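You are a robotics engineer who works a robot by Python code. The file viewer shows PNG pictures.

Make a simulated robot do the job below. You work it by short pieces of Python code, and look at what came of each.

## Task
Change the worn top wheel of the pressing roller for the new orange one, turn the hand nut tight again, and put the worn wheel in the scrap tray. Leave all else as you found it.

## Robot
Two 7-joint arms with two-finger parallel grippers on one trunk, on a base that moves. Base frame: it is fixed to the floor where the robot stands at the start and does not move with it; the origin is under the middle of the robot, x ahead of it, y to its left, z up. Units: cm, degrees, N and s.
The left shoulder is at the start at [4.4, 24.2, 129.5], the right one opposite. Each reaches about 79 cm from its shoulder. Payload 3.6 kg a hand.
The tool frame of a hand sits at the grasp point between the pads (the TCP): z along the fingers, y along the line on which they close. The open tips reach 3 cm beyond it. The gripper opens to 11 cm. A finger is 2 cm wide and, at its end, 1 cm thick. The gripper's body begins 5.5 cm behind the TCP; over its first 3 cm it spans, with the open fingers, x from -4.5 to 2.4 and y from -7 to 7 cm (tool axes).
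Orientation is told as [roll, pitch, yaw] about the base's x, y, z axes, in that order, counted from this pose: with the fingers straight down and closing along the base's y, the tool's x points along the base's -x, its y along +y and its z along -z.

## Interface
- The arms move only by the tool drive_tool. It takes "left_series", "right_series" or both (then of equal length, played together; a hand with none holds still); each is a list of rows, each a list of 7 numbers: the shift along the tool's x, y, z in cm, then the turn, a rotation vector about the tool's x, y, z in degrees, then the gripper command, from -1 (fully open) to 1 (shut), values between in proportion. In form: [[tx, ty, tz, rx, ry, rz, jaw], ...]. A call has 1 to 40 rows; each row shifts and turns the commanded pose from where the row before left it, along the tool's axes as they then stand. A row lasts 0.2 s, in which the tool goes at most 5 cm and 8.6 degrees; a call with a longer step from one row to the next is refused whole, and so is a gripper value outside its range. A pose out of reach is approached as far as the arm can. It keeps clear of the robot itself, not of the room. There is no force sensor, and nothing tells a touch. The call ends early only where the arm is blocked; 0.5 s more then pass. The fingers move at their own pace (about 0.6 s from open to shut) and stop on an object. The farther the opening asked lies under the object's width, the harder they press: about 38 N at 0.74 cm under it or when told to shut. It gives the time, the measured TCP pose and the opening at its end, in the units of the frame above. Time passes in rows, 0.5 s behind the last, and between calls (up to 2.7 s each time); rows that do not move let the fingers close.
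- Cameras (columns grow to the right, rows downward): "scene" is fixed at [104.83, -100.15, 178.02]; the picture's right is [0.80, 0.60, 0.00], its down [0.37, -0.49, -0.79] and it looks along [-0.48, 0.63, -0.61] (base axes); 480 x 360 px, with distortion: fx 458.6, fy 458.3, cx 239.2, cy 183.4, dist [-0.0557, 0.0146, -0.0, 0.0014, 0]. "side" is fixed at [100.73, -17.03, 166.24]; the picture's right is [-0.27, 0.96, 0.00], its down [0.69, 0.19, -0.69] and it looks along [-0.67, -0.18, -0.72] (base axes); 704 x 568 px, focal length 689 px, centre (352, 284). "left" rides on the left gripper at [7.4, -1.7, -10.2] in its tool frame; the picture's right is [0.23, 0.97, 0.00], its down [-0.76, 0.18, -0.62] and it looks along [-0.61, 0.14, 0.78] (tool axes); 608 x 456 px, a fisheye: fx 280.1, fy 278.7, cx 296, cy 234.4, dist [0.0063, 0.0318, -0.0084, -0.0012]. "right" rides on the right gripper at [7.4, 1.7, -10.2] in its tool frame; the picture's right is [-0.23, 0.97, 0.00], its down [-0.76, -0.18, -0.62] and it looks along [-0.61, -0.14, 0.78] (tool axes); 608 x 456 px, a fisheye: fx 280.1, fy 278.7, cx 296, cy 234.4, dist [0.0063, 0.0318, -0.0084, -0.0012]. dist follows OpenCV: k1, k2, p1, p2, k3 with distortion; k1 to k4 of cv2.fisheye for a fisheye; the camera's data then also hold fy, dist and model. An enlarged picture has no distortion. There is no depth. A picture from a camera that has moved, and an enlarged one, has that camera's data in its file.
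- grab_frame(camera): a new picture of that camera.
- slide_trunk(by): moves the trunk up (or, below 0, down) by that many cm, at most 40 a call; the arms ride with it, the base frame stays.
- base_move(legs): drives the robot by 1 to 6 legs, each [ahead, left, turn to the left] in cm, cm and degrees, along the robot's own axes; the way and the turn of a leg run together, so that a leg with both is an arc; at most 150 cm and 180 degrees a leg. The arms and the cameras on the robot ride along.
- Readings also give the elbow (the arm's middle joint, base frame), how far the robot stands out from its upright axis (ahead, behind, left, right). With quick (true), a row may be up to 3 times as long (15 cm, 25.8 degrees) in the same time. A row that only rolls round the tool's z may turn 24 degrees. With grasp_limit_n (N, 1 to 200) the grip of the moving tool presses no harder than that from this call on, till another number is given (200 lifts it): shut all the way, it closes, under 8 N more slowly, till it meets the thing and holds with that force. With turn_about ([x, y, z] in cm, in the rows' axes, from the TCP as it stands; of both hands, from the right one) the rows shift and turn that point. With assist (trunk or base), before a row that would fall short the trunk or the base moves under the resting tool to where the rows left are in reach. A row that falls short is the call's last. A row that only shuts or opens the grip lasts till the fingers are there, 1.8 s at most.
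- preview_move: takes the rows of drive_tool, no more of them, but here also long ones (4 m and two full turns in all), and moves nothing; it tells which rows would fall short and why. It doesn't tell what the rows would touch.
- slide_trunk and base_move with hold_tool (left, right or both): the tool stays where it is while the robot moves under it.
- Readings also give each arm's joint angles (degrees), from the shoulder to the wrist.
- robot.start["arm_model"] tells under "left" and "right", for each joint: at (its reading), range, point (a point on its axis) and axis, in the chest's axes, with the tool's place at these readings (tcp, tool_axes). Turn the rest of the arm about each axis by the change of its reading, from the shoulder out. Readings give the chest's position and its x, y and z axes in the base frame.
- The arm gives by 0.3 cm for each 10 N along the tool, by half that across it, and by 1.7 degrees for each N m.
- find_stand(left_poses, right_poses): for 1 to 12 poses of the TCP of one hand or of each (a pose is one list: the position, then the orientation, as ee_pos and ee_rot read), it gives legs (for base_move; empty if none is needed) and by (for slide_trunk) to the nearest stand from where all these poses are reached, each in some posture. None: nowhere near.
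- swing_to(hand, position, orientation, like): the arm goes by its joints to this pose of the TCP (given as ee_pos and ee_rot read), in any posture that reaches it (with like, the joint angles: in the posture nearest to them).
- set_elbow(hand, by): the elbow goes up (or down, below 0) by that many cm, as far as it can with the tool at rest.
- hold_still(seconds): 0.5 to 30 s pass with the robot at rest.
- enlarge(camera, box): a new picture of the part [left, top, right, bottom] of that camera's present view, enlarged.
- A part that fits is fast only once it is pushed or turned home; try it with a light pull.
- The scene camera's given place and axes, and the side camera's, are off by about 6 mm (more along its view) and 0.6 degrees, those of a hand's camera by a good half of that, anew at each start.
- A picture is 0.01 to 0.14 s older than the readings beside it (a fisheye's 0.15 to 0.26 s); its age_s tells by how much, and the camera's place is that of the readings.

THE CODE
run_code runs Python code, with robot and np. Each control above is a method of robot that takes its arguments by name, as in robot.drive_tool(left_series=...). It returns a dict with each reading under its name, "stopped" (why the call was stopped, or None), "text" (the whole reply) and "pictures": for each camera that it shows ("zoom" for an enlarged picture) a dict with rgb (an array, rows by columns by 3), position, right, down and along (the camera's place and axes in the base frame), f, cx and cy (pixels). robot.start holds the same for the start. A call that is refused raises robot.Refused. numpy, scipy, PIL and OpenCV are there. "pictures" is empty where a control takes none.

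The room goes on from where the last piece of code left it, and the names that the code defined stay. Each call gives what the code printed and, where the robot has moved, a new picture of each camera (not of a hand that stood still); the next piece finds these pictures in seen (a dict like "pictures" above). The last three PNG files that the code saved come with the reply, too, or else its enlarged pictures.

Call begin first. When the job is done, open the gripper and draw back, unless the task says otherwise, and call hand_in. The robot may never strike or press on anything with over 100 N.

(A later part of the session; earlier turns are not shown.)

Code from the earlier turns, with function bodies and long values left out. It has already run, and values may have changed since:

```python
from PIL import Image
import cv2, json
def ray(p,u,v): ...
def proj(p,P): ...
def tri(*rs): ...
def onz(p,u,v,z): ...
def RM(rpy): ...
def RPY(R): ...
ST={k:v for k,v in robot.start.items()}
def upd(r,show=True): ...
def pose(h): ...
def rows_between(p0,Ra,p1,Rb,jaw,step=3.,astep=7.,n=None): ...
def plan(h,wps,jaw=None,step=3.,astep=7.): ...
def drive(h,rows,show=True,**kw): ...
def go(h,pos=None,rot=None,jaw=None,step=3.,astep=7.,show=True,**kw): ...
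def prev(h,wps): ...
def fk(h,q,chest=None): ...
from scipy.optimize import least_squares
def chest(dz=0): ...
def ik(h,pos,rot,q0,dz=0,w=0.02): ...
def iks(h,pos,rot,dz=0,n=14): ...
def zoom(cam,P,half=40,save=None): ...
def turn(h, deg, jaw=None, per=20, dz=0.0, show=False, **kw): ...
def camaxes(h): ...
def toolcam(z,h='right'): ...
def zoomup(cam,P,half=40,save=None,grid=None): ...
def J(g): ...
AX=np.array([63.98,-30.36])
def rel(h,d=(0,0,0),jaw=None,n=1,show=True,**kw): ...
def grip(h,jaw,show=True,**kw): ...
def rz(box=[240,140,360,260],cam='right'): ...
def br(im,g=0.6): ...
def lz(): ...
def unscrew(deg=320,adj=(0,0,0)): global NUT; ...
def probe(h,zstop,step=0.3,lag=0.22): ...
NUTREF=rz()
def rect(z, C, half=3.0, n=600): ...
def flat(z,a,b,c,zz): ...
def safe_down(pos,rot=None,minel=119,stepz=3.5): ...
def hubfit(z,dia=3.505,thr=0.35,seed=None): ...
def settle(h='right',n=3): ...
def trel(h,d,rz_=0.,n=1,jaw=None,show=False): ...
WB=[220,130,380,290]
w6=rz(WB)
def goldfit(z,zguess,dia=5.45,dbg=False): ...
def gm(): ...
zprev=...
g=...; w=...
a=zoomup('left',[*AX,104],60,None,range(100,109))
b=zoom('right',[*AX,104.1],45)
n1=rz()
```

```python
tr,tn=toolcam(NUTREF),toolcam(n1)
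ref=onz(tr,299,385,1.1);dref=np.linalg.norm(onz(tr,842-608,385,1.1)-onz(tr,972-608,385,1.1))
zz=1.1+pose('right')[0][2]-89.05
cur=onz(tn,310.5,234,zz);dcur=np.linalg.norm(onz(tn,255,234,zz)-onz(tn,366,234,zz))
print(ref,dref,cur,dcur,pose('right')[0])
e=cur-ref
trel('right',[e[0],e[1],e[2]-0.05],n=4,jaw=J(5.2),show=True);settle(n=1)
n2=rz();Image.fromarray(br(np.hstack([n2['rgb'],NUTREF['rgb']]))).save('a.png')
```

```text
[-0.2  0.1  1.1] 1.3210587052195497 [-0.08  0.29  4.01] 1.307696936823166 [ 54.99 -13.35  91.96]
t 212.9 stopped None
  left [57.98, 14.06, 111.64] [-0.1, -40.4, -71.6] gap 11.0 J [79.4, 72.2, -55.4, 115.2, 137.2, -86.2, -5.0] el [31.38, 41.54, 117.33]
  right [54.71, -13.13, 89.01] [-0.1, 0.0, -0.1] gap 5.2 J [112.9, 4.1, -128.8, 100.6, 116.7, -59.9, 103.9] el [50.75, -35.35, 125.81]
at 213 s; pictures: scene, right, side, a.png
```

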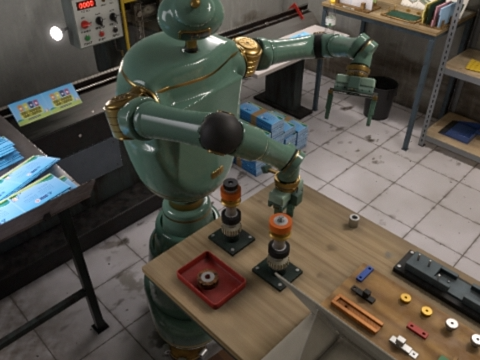

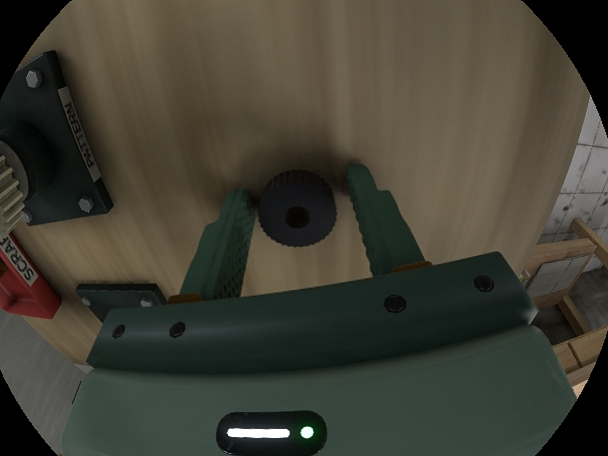

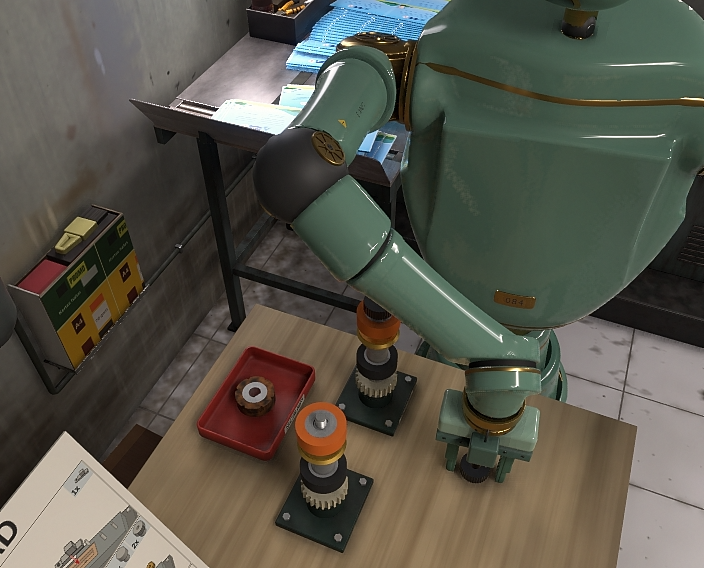

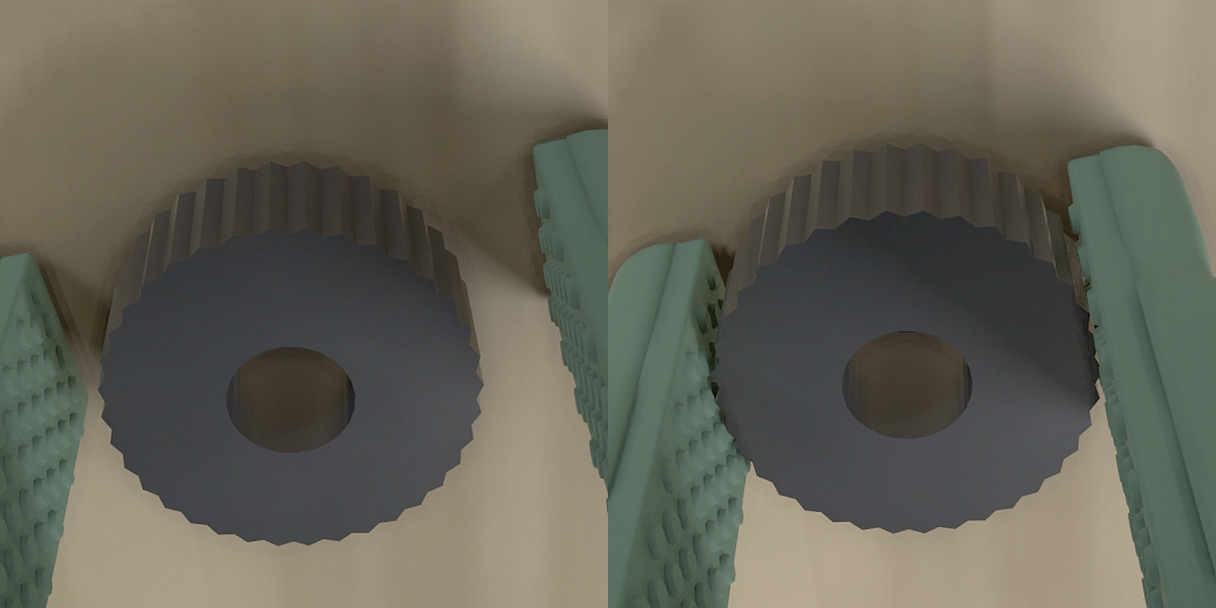

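```python
cur=onz(toolcam(n2),291,400,1.06);print(cur)
trel('right',[cur[0]-0.0,cur[1]-0.1,0],n=2,show=True);settle(n=1)
n3=rz()
grip('right',1);settle(n=1)
n4=rz();Image.fromarray(br(np.hstack([n3['rgb'],n4['rgb']]))).save('a.png')
print(proj(toolcam(n4),[0,0.1,1.06]))
```

```text
[-0.33 -0.01  1.06]
t 214.1 stopped None
  left [57.97, 14.06, 111.64] [-0.1, -40.4, -71.6] gap 11.0 J [79.4, 72.2, -55.4, 115.2, 137.2, -86.2, -5.0] el [31.38, 41.54, 117.33]
  right [54.95, -13.13, 89.29] [-0.1, 0.0, -0.2] gap 5.2 J [112.9, 4.3, -128.6, 100.1, 117.2, -60.2, 103.2] el [50.79, -35.88, 125.73]
t 215.0 stopped None
  left [57.95, 14.06, 111.65] [-0.1, -40.4, -71.6] gap 11.0 J [79.4, 72.2, -55.4, 115.2, 137.2, -86.2, -5.0] el [31.38, 41.54, 117.33]
  right [54.93, -13.16, 89.27] [0.1, -0.3, -0.1] gap 3.68 J [112.9, 4.3, -128.7, 100.2, 116.8, -60.0, 103.4] el [50.79, -35.88, 125.73]
[[294.76 371.6 ]]
at 215 s; pictures: scene, right, side, a.png
```

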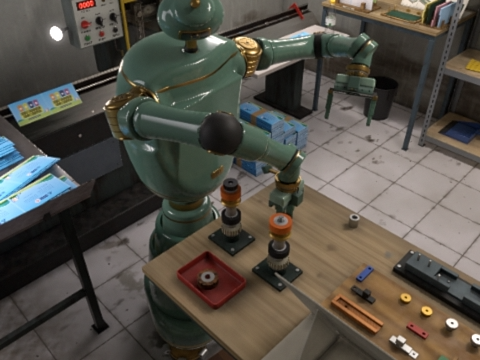

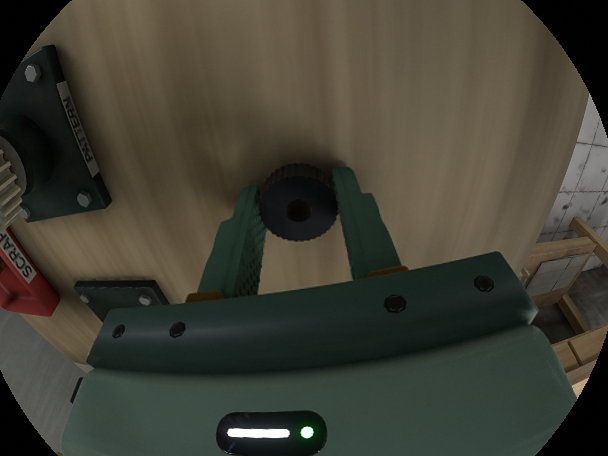

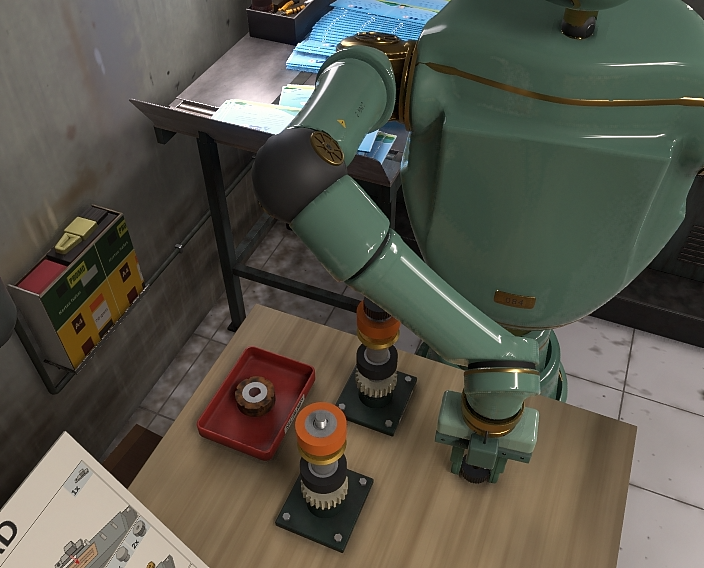

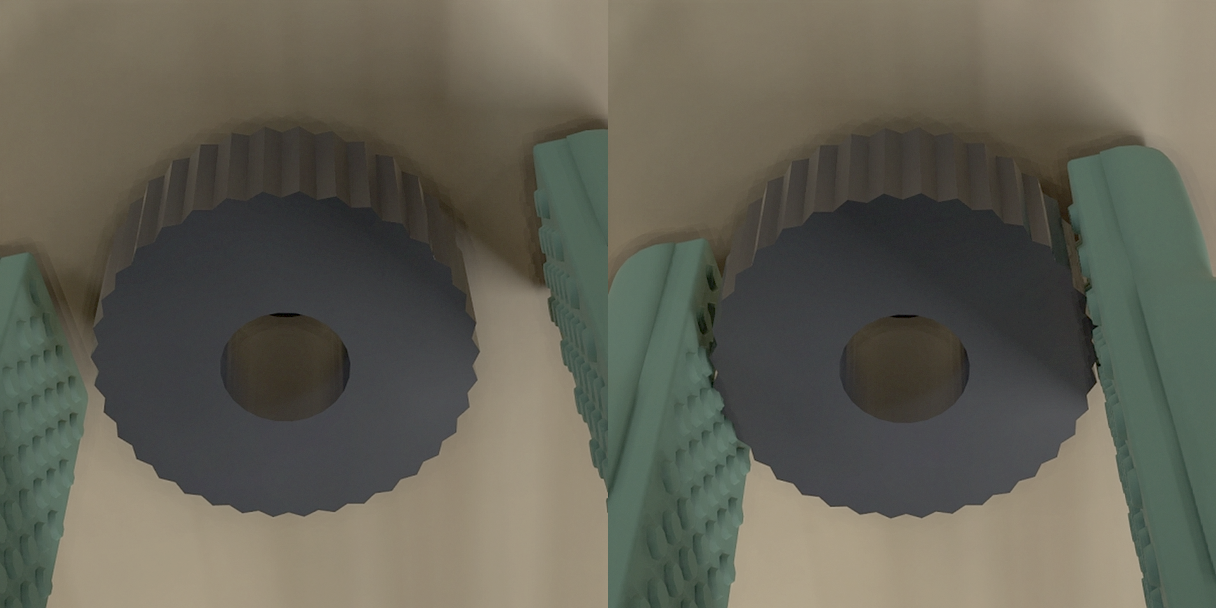

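```python
r=rel('right',[0,0,24],n=9,show=True);settle()
r=go('right',[64.0,-30.33,113],[0,0,0],step=2.5,show=False)
turn('right',248,per=16,show=False);settle()
r=go('left',[59.8,-17,104.3],[0,-55,-72],show=False);settle()
r=go('right',[64.0,-30.33,109.6],[0,0,248],step=1.2);settle()
a=lz();w=rz(WB)
Image.fromarray(br(np.hstack([a['rgb'],w['rgb']]))).save('a.png')
```

```text
t 217.6 stopped None
  left [57.92, 14.06, 111.62] [-0.1, -40.4, -71.6] gap 11.0 J [79.4, 72.2, -55.4, 115.2, 137.2, -86.2, -5.0] el [31.38, 41.54, 117.33]
  right [54.91, -13.12, 113.44] [0.1, -0.3, -0.1] gap 3.68 J [139.3, 11.5, -114.7, 99.2, 154.5, -86.4, 97.9] el [44.18, -39.11, 139.0]
t 229.1 stopped None
  left [59.4, -17.03, 104.31] [0.2, -54.9, -72.3] gap 11.0 J [71.2, 26.9, -67.0, 113.7, 81.3, -62.7, 25.0] el [46.43, 24.47, 107.46]
  right [64.01, -30.42, 109.79] [-0.2, -0.1, -111.5] gap 3.68 J [97.3, 36.6, -71.8, 94.2, 143.4, -137.9, -138.1] el [46.81, -51.92, 120.18]
at 230 s; pictures: scene, right, left, side, a.png
```

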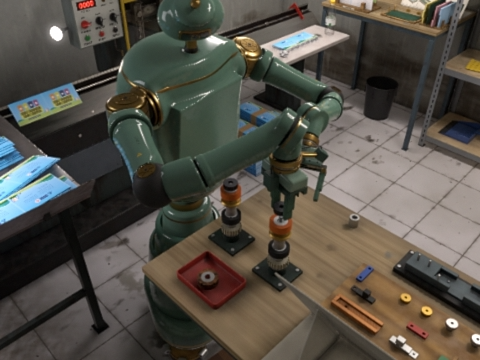

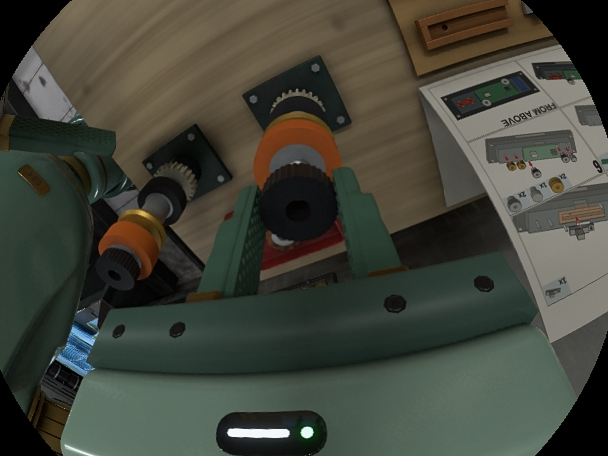

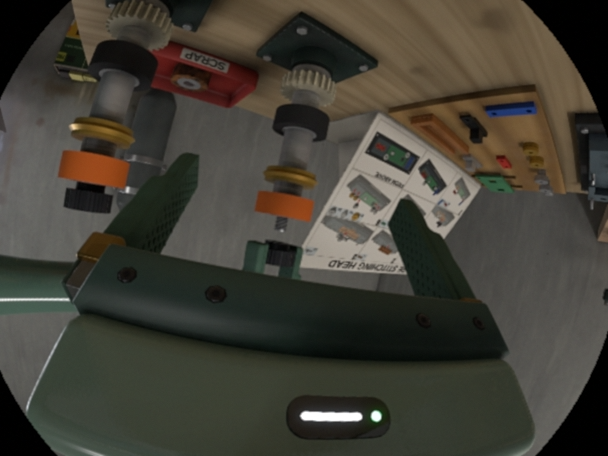

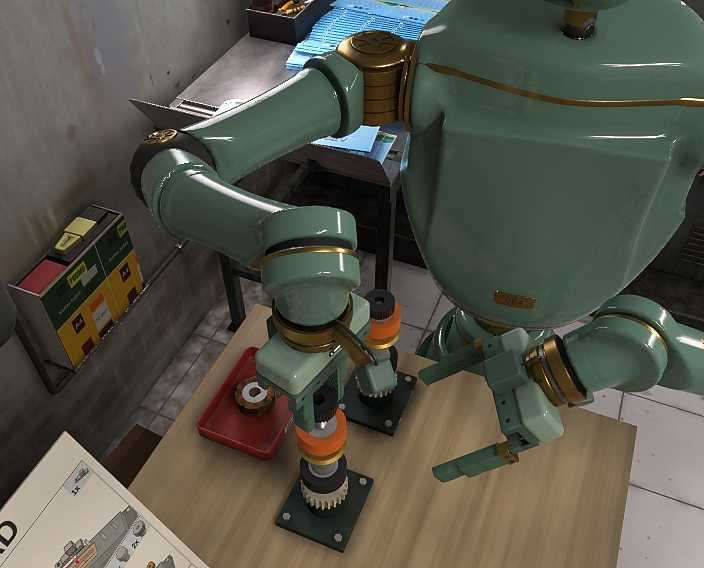

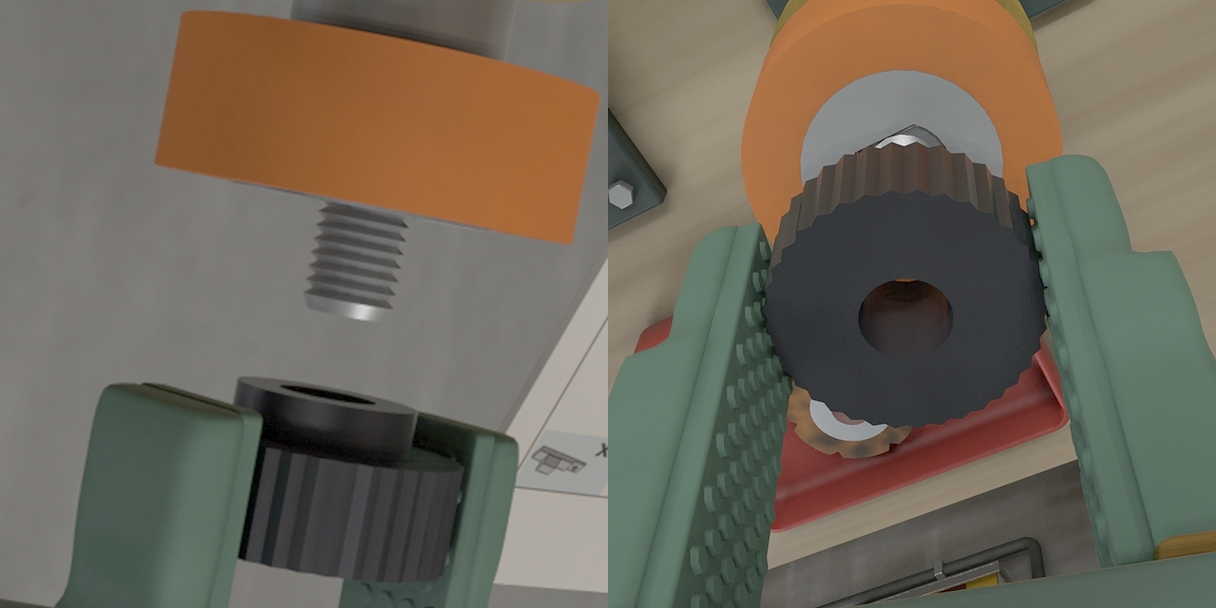

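```python
def arcfit(z,zg):
    im=cv2.GaussianBlur(z['rgb'],(3,3),0).astype(float)
    sat=(im[...,0]-im[...,2])/(im.max(2)+1)
    org=(sat>0.45)&(im[...,0]>60)&(im[...,0]>1.5*im[...,1]);gry=(np.abs(sat)<0.2)&(im.max(2)>55)
    k=np.ones((5,5),np.uint8)
    e=(cv2.dilate(org.astype(np.uint8),k)>0)&(cv2.dilate(gry.astype(np.uint8),k)>0)
    vs,us=np.nonzero(e);t=toolcam(z)
    P=np.array([onz(t,u+.5,v+.5,zg)[:2] for u,v in zip(us[::3],vs[::3])])
    P=P[np.abs(np.linalg.norm(P-[0,0.1],axis=1)-1.75)<0.35]
    s=least_squares(lambda x:np.linalg.norm(P-x[:2],axis=1)-x[2],[0,0.1,1.75],loss='cauchy',f_scale=0.02)
    kk=3.505/2/s.x[2];C=t['position']+kk*(np.r_[s.x[:2],zg]-t['position'])
    print('arc',np.round(s.x,3).tolist(),'scaled',np.round(C,3).tolist(),len(P));return C
arcfit(w6,0.93)
C=arcfit(w,pose('right')[0][2]-104.33)
p,R=pose('right');print('left cam says (tool):',R.T@np.array([0.95,0.31,0]))
```

```text
arc [0.043, 0.113, 1.76] scaled [0.074, 0.12, 0.883] 952
arc [0.135, 0.111, 1.718] scaled [-0.009, 0.079, 5.76] 431
left cam says (tool): [ 0.64  0.77 -0.  ]
at 230 s; pictures: none, as the robot has not moved
```

```python
trel('right',[0.03,0.03,0.7],n=3,show=True);settle(n=1)
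a=lz();w=rz(WB);C=arcfit(w,pose('right')[0][2]-104.33)
Image.fromarray(br(np.hstack([a['rgb'],w['rgb']]))).save('a.png')
```

```text
t 230.8 stopped None
  left [59.4, -17.03, 104.31] [0.2, -54.9, -72.2] gap 11.0 J [71.2, 26.9, -67.0, 113.7, 81.3, -62.7, 25.0] el [46.43, 24.47, 107.46]
  right [64.09, -30.38, 109.0] [-0.2, -0.1, -111.5] gap 3.68 J [96.0, 36.5, -71.3, 94.3, 141.9, -137.5, -138.6] el [46.95, -51.99, 119.27]
arc [0.041, 0.025, 1.718] scaled [-0.106, -0.008, 4.967] 448
at 231 s; pictures: scene, right, side, a.png
```

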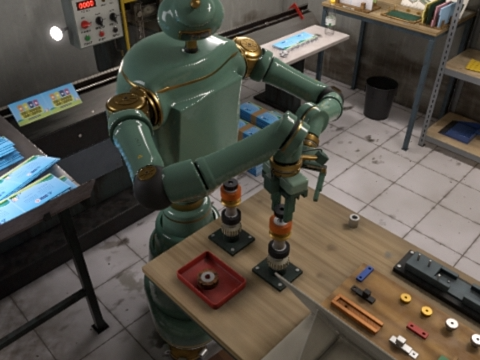

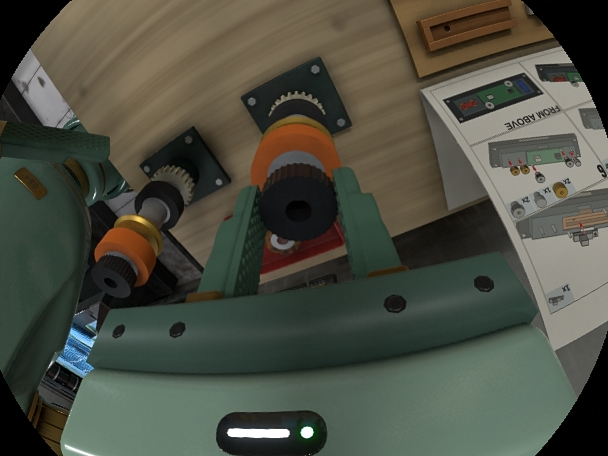

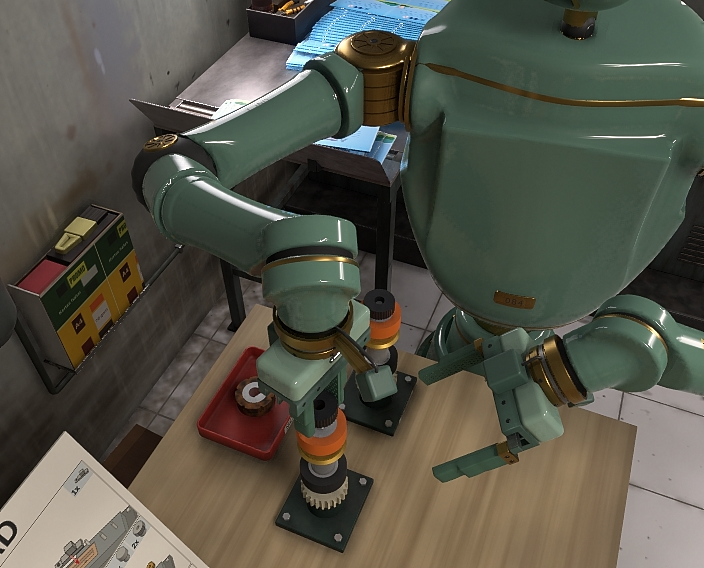

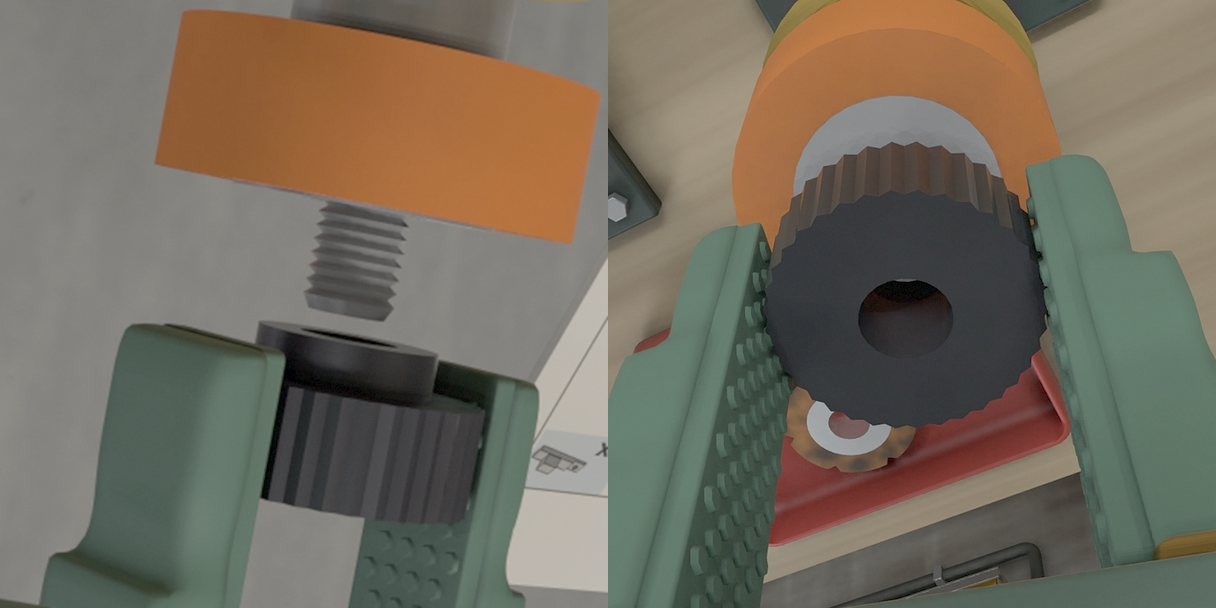

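```python
ims=[]
for d in([-0.03,-0.05,0.4],[0,0,0.3],[0,0,0.3]):
    r=trel('right',d,n=2);settle(n=1);print(r['right_ee_pos'],r['right_ee_rot'],r['stopped'])
    ims.append(lz()['rgb'][100:,100:550]);w=rz(WB);arcfit(w,pose('right')[0][2]-104.33)
Image.fromarray(br(np.hstack(ims))).save('a.png')
```

```text
[64.08, -30.29, 108.54] [-0.2, -0.1, -111.5] None
arc [0.121, 0.133, 1.72] scaled [-0.017, 0.103, 4.494] 474
[64.11, -30.35, 108.5] [-0.3, -0.2, -111.5] None
arc [-0.031, 0.045, 1.735] scaled [-0.104, 0.029, 4.311] 434
[64.07, -30.26, 108.03] [-0.2, -0.2, -111.5] None
arc [0.099, 0.136, 1.704] scaled [-0.109, 0.091, 4.095] 437
at 235 s; pictures: scene, right, side, a.png
```

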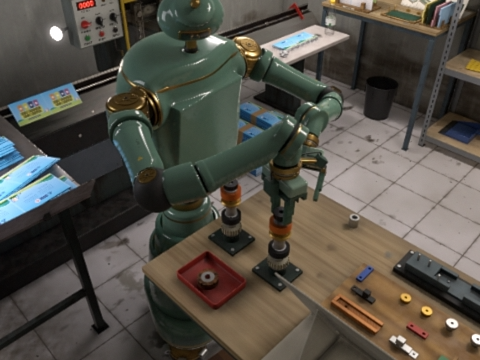

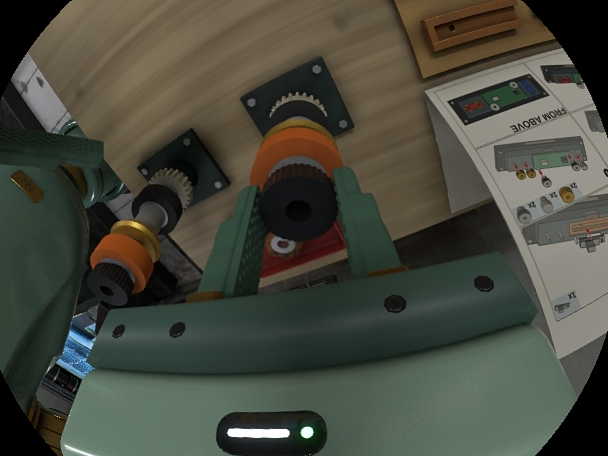

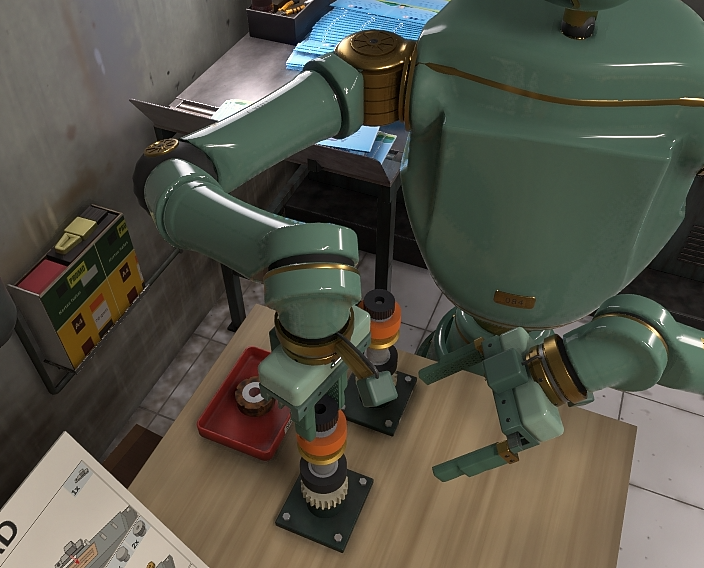

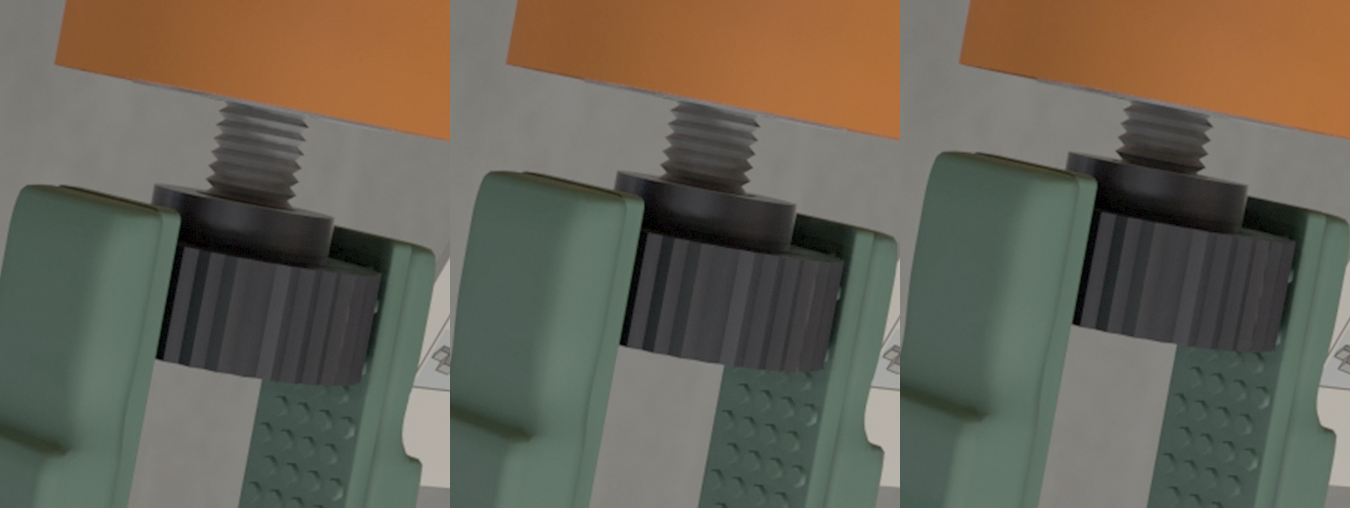

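```python
PITCH=0.175
trel('right',[0,0,0.15]);a=lz()
r=turn('right',-320,per=10,dz=-PITCH*320/360,show=True);settle(n=2);IN=320
b=lz();print(pose('right')[0],ST['right_ee_rot'])
trel('right',[0,0,-0.45],n=2);c=lz();print(pose('right')[0])
trel('right',[0,0,0.3],n=1)
Image.fromarray(br(np.hstack([x['rgb'][100:,100:550] for x in(a,b,c)]))).save('a.png')
```

```text
t 242.2 stopped None
  left [59.31, -16.98, 104.43] [0.3, -54.9, -72.3] gap 11.0 J [71.0, 26.9, -67.0, 113.6, 81.2, -62.6, 24.8] el [46.29, 24.57, 107.5]
  right [63.97, -30.32, 108.07] [-0.1, -0.1, -71.7] gap 3.67 J [132.6, 31.6, -126.1, 95.1, 144.3, -87.4, 147.2] el [43.87, -50.05, 134.02]
[ 63.97 -30.32 108.07] [-0.1, -0.1, -71.8]
[ 63.97 -30.32 108.07]
at 244 s; pictures: scene, right, side, a.png
```

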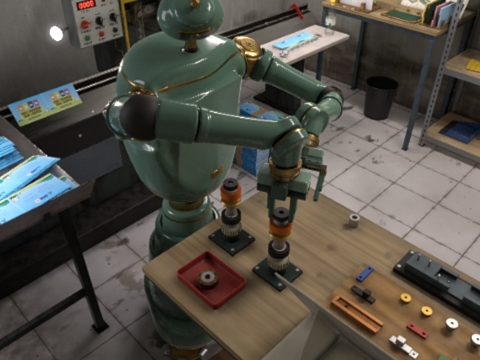

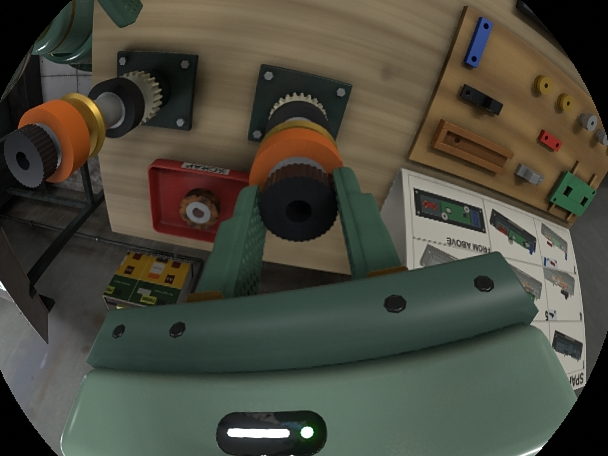

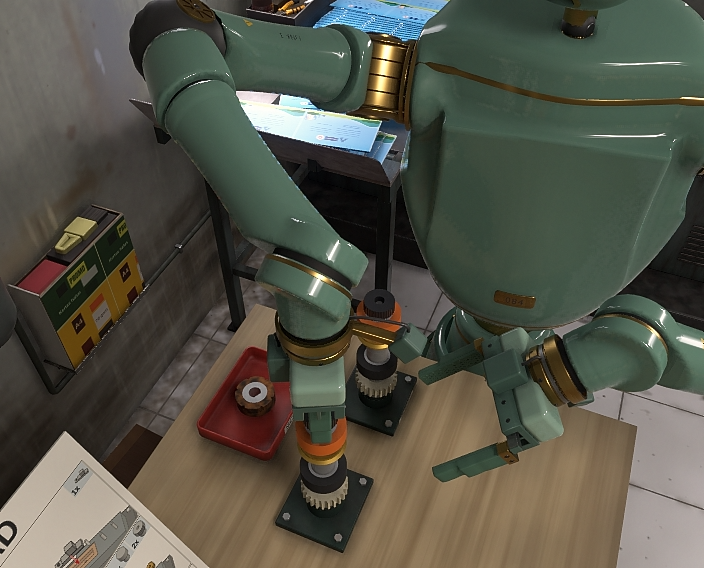

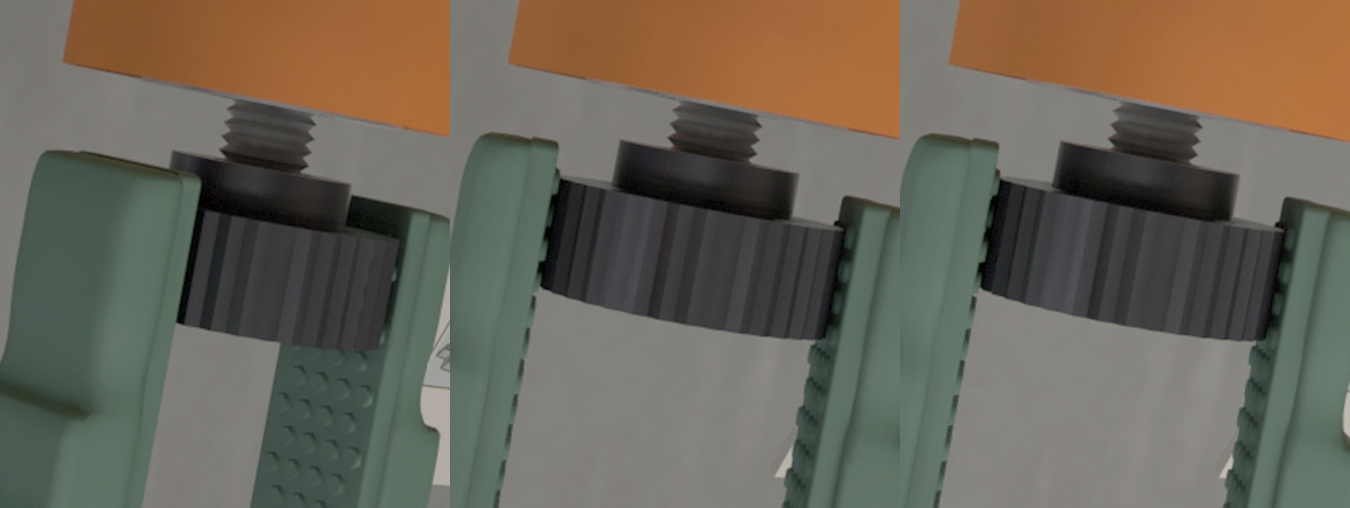

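```python
def regrip(deg=320,ztarget=None):
    grip('right',J(5.4),show=False)
    turn('right',deg,per=20,show=False);settle(n=2)
    p=pose('right')[0];print('open',p,ST['right_ee_rot'],ST['right_elbow'])
    d=np.array([64.0-p[0],-30.33-p[1],0 if ztarget is None else ztarget-p[2]])
    d[np.abs(d)<0.12]=0
    if np.any(d): rel('right',d*0.7,show=False);settle(n=2)
    r=grip('right',1,show=False);print('grip',r['right_ee_pos'],r['right_finger_gap'])
ims=[]
for k in range(2):
    regrip()
    r=turn('right',-320,per=12,dz=-PITCH*320/360);settle(n=2);IN+=320
    print(IN,ST['right_ee_pos'],ST['right_ee_rot'],r['stopped'])
    ims.append(lz()['rgb'])
    if r['stopped']:break
Image.fromarray(br(np.hstack(ims))).save('a.png');Image.fromarray(br(rz()['rgb'])).save('b.png')
```

```text
open [ 63.98 -30.26 108.09] [0.0, -0.1, -111.6] [46.87, -52.07, 118.34]
grip [63.96, -30.28, 108.06] 3.72
640 [63.85, -30.35, 107.94] [-0.1, 0.0, -71.9] None
open [ 63.94 -30.25 107.78] [-0.1, -0.1, -111.6] [47.09, -51.6, 117.38]
grip [63.91, -30.2, 107.73] 3.64
960 [63.88, -30.17, 107.5] [0.1, 0.1, -71.7] None
at 268 s; pictures: scene, right, side, a.png, b.png
```

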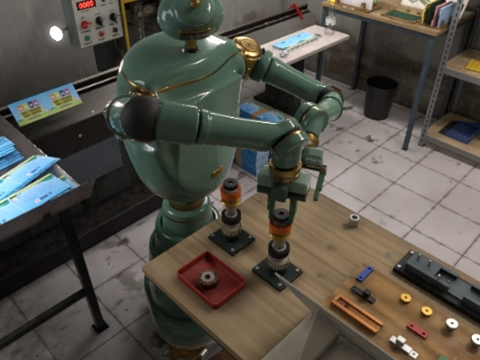

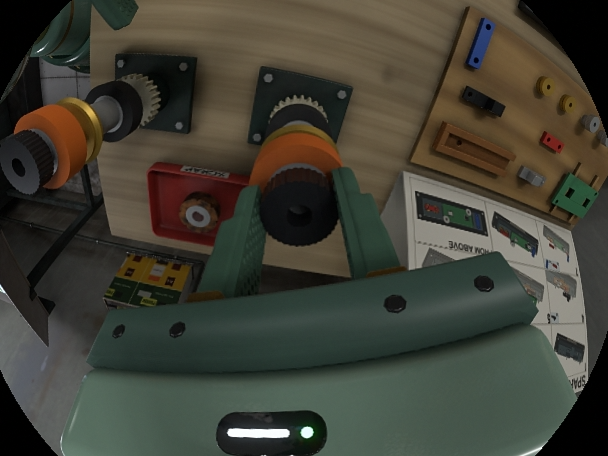

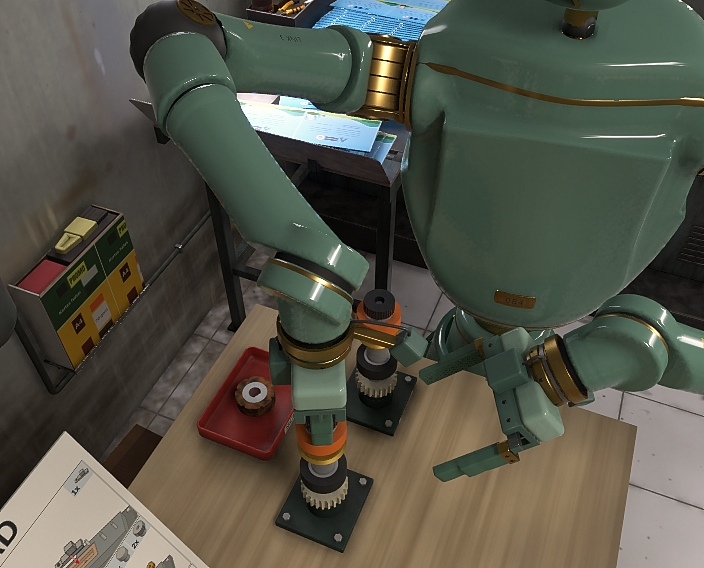

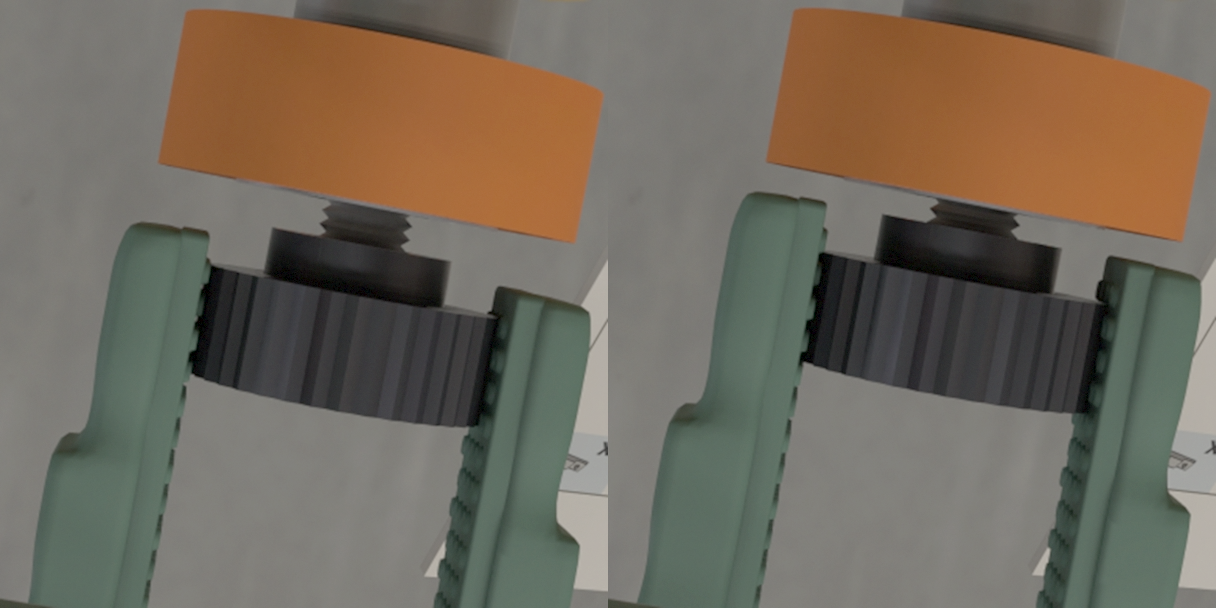

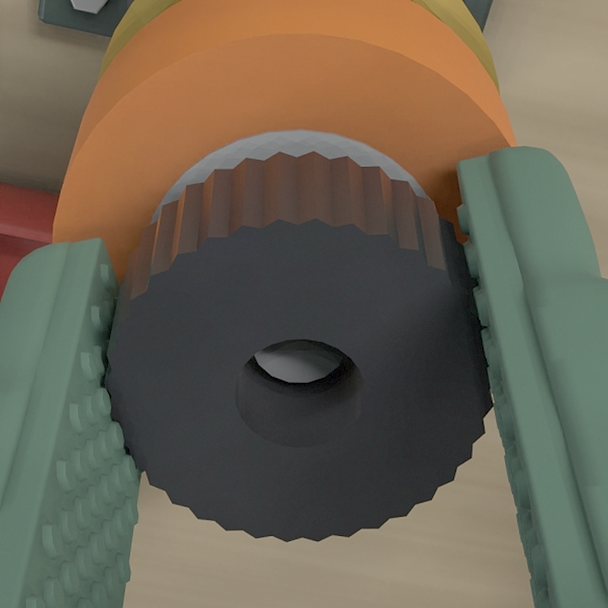

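```python
def regrip(deg=320,up=0.):
    grip('right',J(5.4),show=False)
    if up: rel('right',[0,0,up],show=False)
    turn('right',deg,per=20,show=False);settle(n=3)
    p=pose('right')[0];print('open',p,ST['right_ee_rot'],ST['right_elbow'])
    d=np.array([63.99-p[0],-30.33-p[1],0])
    d[np.abs(d)<0.1]=0
    if np.any(d): rel('right',d*0.7,show=False);settle(n=2)
    r=grip('right',1,show=False);print('grip',r['right_ee_pos'],r['right_finger_gap'])
regrip(up=0.22);settle(n=1);a=rz()
r=turn('right',-320,per=12,dz=-PITCH*320/360);settle(n=2);IN+=320
print(IN,ST['right_ee_pos'],ST['right_ee_rot'],r['stopped'])
Image.fromarray(br(lz()['rgb'])).save('a.png');Image.fromarray(br(np.hstack([a['rgb'],rz()['rgb']]))).save('b.png')
```

```text
open [ 64.04 -30.25 107.8 ] [0.0, -0.1, -111.6] [47.02, -51.65, 117.63]
grip [64.02, -30.2, 107.82] 3.68
1280 [64.01, -30.26, 107.57] [-0.1, 0.0, -71.7] None
at 281 s; pictures: scene, side, a.png, b.png
```

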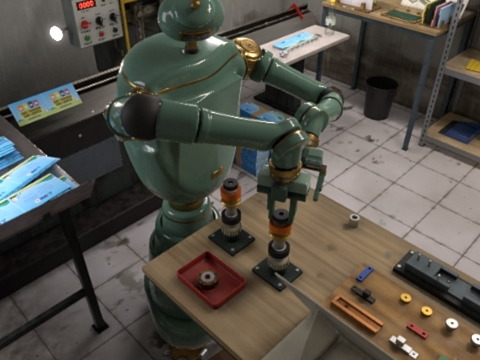

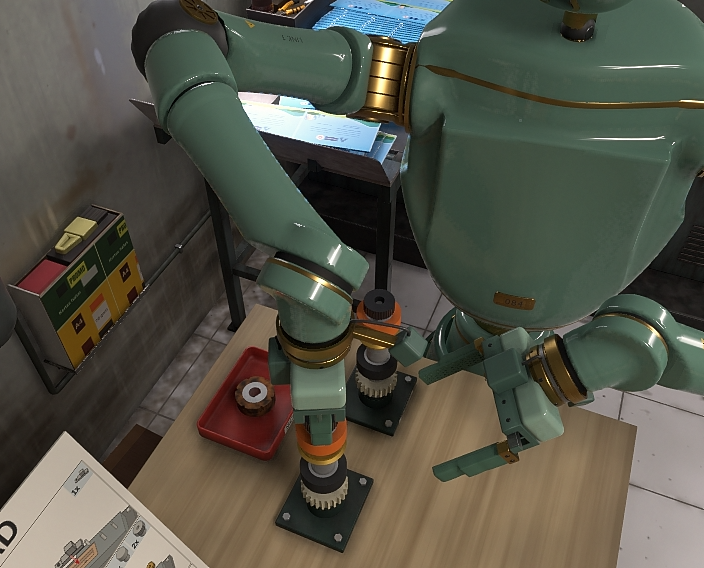

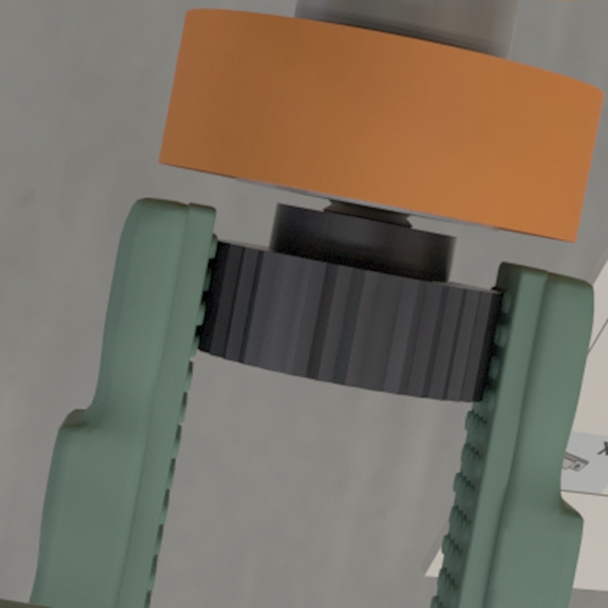

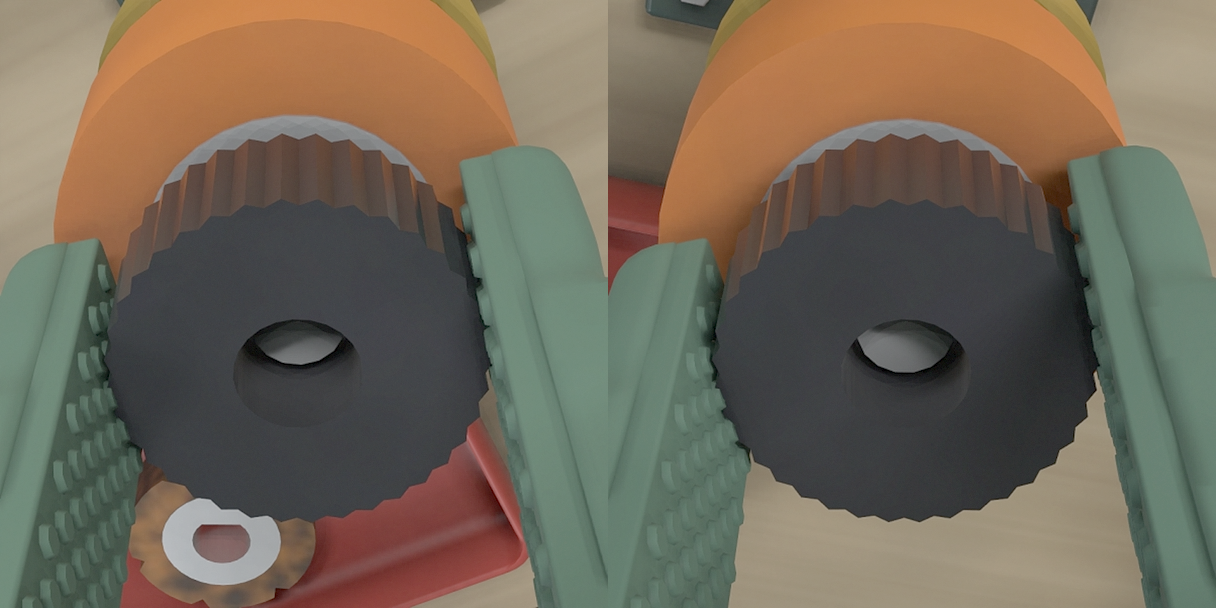

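```python
def phase(z,N=36):
    t=toolcam(z);g=cv2.GaussianBlur(z['rgb'],(3,3),0).astype(np.float32).mean(2)
    th=np.radians(np.arange(-40,40,0.5));out=[]
    # knurl flank on the camera side: brightness across the teeth
    c=onz(t,298,372,1.1)
    th=np.radians(np.arange(-27,53,0.5))
    prof=0
    for zz in np.linspace(1.5,2.2,5):
        P=np.c_[c[0]+1.87*np.cos(th),c[1]+1.87*np.sin(th),np.full(len(th),zz)];uv=proj(t,P).astype(np.float32)
        prof=prof+cv2.remap(g,uv[:,0][None],uv[:,1][None],cv2.INTER_LINEAR)[0]
    # outline on the far side
    th2=np.radians(np.arange(160,230,0.5));rr=np.arange(1.6,2.15,0.01)
    P=np.stack([c[0]+rr[None]*np.cos(th2[:,None]),c[1]+rr[None]*np.sin(th2[:,None]),np.full((len(th2),len(rr)),1.1)],-1)
    uv=proj(t,P.reshape(-1,3)).astype(np.float32)
    im=z['rgb'].astype(np.float32);G=cv2.remap(im,uv[:,0].reshape(len(th2),-1),uv[:,1].reshape(len(th2),-1),cv2.INTER_LINEAR)
    d=np.abs(np.diff(cv2.GaussianBlur(G,(5,1),0),axis=1)).sum(2);rad=rr[d.argmax(1)]
    rad=rad-np.polyval(np.polyfit(th2,rad,2),th2)
    a=np.sum(rad*np.exp(1j*N*th2))
    return round(float(np.degrees(np.angle(a))/N),2),round(float(abs(a)/len(th2)),4)
print([ (N,phase(a,N)) for N in (32,34,36,38,40)])
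regrip();settle(n=1)
print('start',phase(rz()))
turn('right',-97,per=12,dz=-0.04);settle(n=1);IN+=97;yc=248.3-97
z=rz();ph0=phase(z);print(IN,ST['right_ee_rot'],yc,ph0)
for i in range(12):
    r=turn('right',-13,per=4.5,dz=-0.004);settle(n=2);IN+=13;yc-=13
    z=rz();ph=phase(z);lag=(ST['right_ee_rot'][2]-yc+180)%360-180
    print(IN,ST['right_ee_pos'],'lag',round(lag,1),'phase',ph,'gap',ST['right_finger_gap'],r['stopped'])
    if r['stopped'] or abs((ph[0]-ph0[0]+5)%10-5)>1.2 or lag>2.5: break
Image.fromarray(br(np.hstack([lz()['rgb'],z['rgb']]))).save('a.png')
```

```text
[(32, (-4.04, 0.0038)), (34, (-2.78, 0.0129)), (36, (-1.6, 0.0188)), (38, (-0.53, 0.0166)), (40, (0.52, 0.0081))]
open [ 63.94 -30.22 107.46] [0.0, 0.1, -111.5] [47.38, -51.9, 117.27]
grip [64.03, -30.3, 107.44] 3.72
start (-0.66, 0.0127)
1377 [0.0, -0.1, 151.2] 151.3 (-0.67, 0.0116)
1390 [64.04, -30.35, 107.38] lag 0.2 phase (-0.66, 0.0116) gap 3.72 None
1403 [64.03, -30.36, 107.38] lag 0.4 phase (-0.68, 0.0116) gap 3.72 None
1416 [64.03, -30.36, 107.37] lag 0.6 phase (-0.72, 0.0116) gap 3.72 None
1429 [64.05, -30.35, 107.35] lag 0.6 phase (-0.73, 0.0116) gap 3.72 None
1442 [64.02, -30.37, 107.43] lag 0.7 phase (0.88, 0.0077) gap 3.69 None
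at 298 s; pictures: scene, right, side, a.png
```

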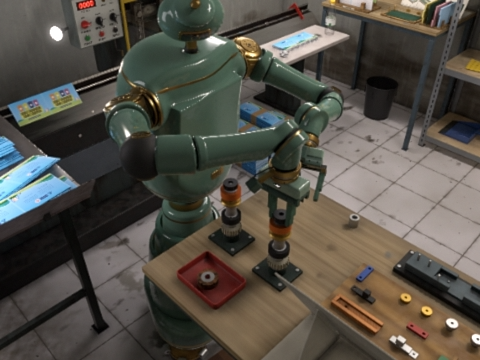

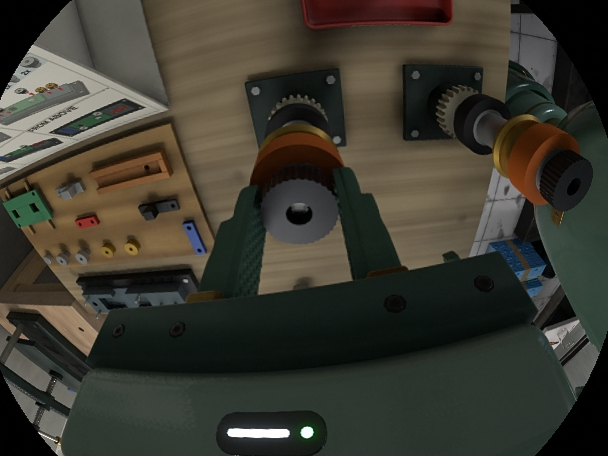

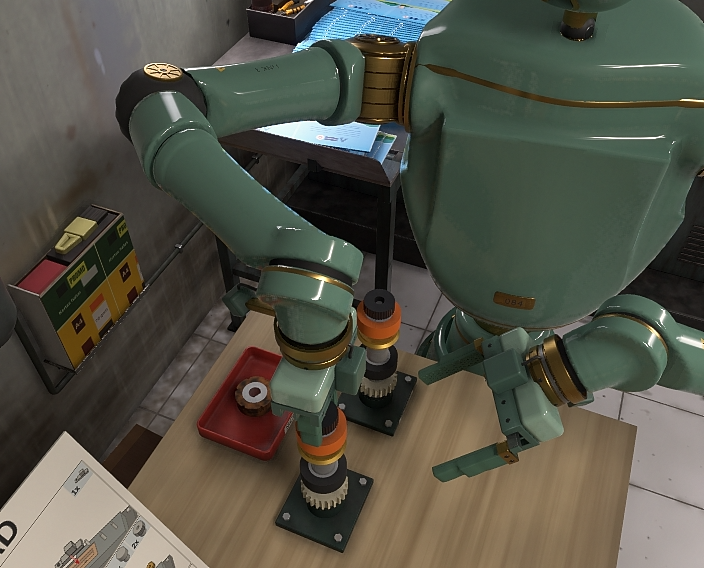

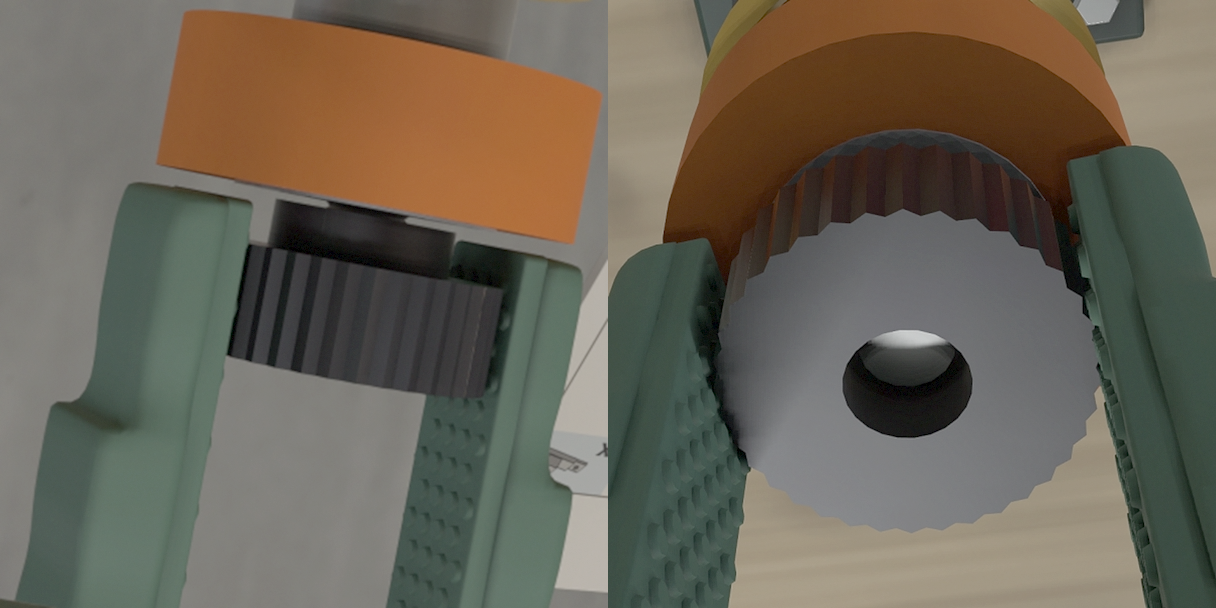

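```python
ims=[z['rgb'][120:]]
for i in range(4):
    r=turn('right',-3,per=3);settle(n=2);IN+=3;yc-=3
    z=rz();ph=phase(z);lag=(ST['right_ee_rot'][2]-yc+180)%360-180
    print(IN,ST['right_ee_pos'],'lag',round(lag,1),'phase',ph,'gap',ST['right_finger_gap'],r['stopped'])
    ims.append(z['rgb'][120:])
    if r['stopped'] or lag>4: break
Image.fromarray(br(np.vstack([np.hstack(ims[:2]),np.hstack(ims[2:4])]))).save('a.png')
```

```text
1445 [63.97, -30.31, 107.49] lag 0.1 phase (-1.87, 0.0124) gap 3.63 None
1448 [63.97, -30.34, 107.49] lag 1.1 phase (-3.54, 0.0108) gap 3.62 None
1451 [63.97, -30.34, 107.48] lag 0.8 phase (-3.71, 0.011) gap 3.62 None
1454 [63.96, -30.35, 107.48] lag 1.1 phase (-4.28, 0.0104) gap 3.62 None
at 302 s; pictures: scene, right, side, a.png
```

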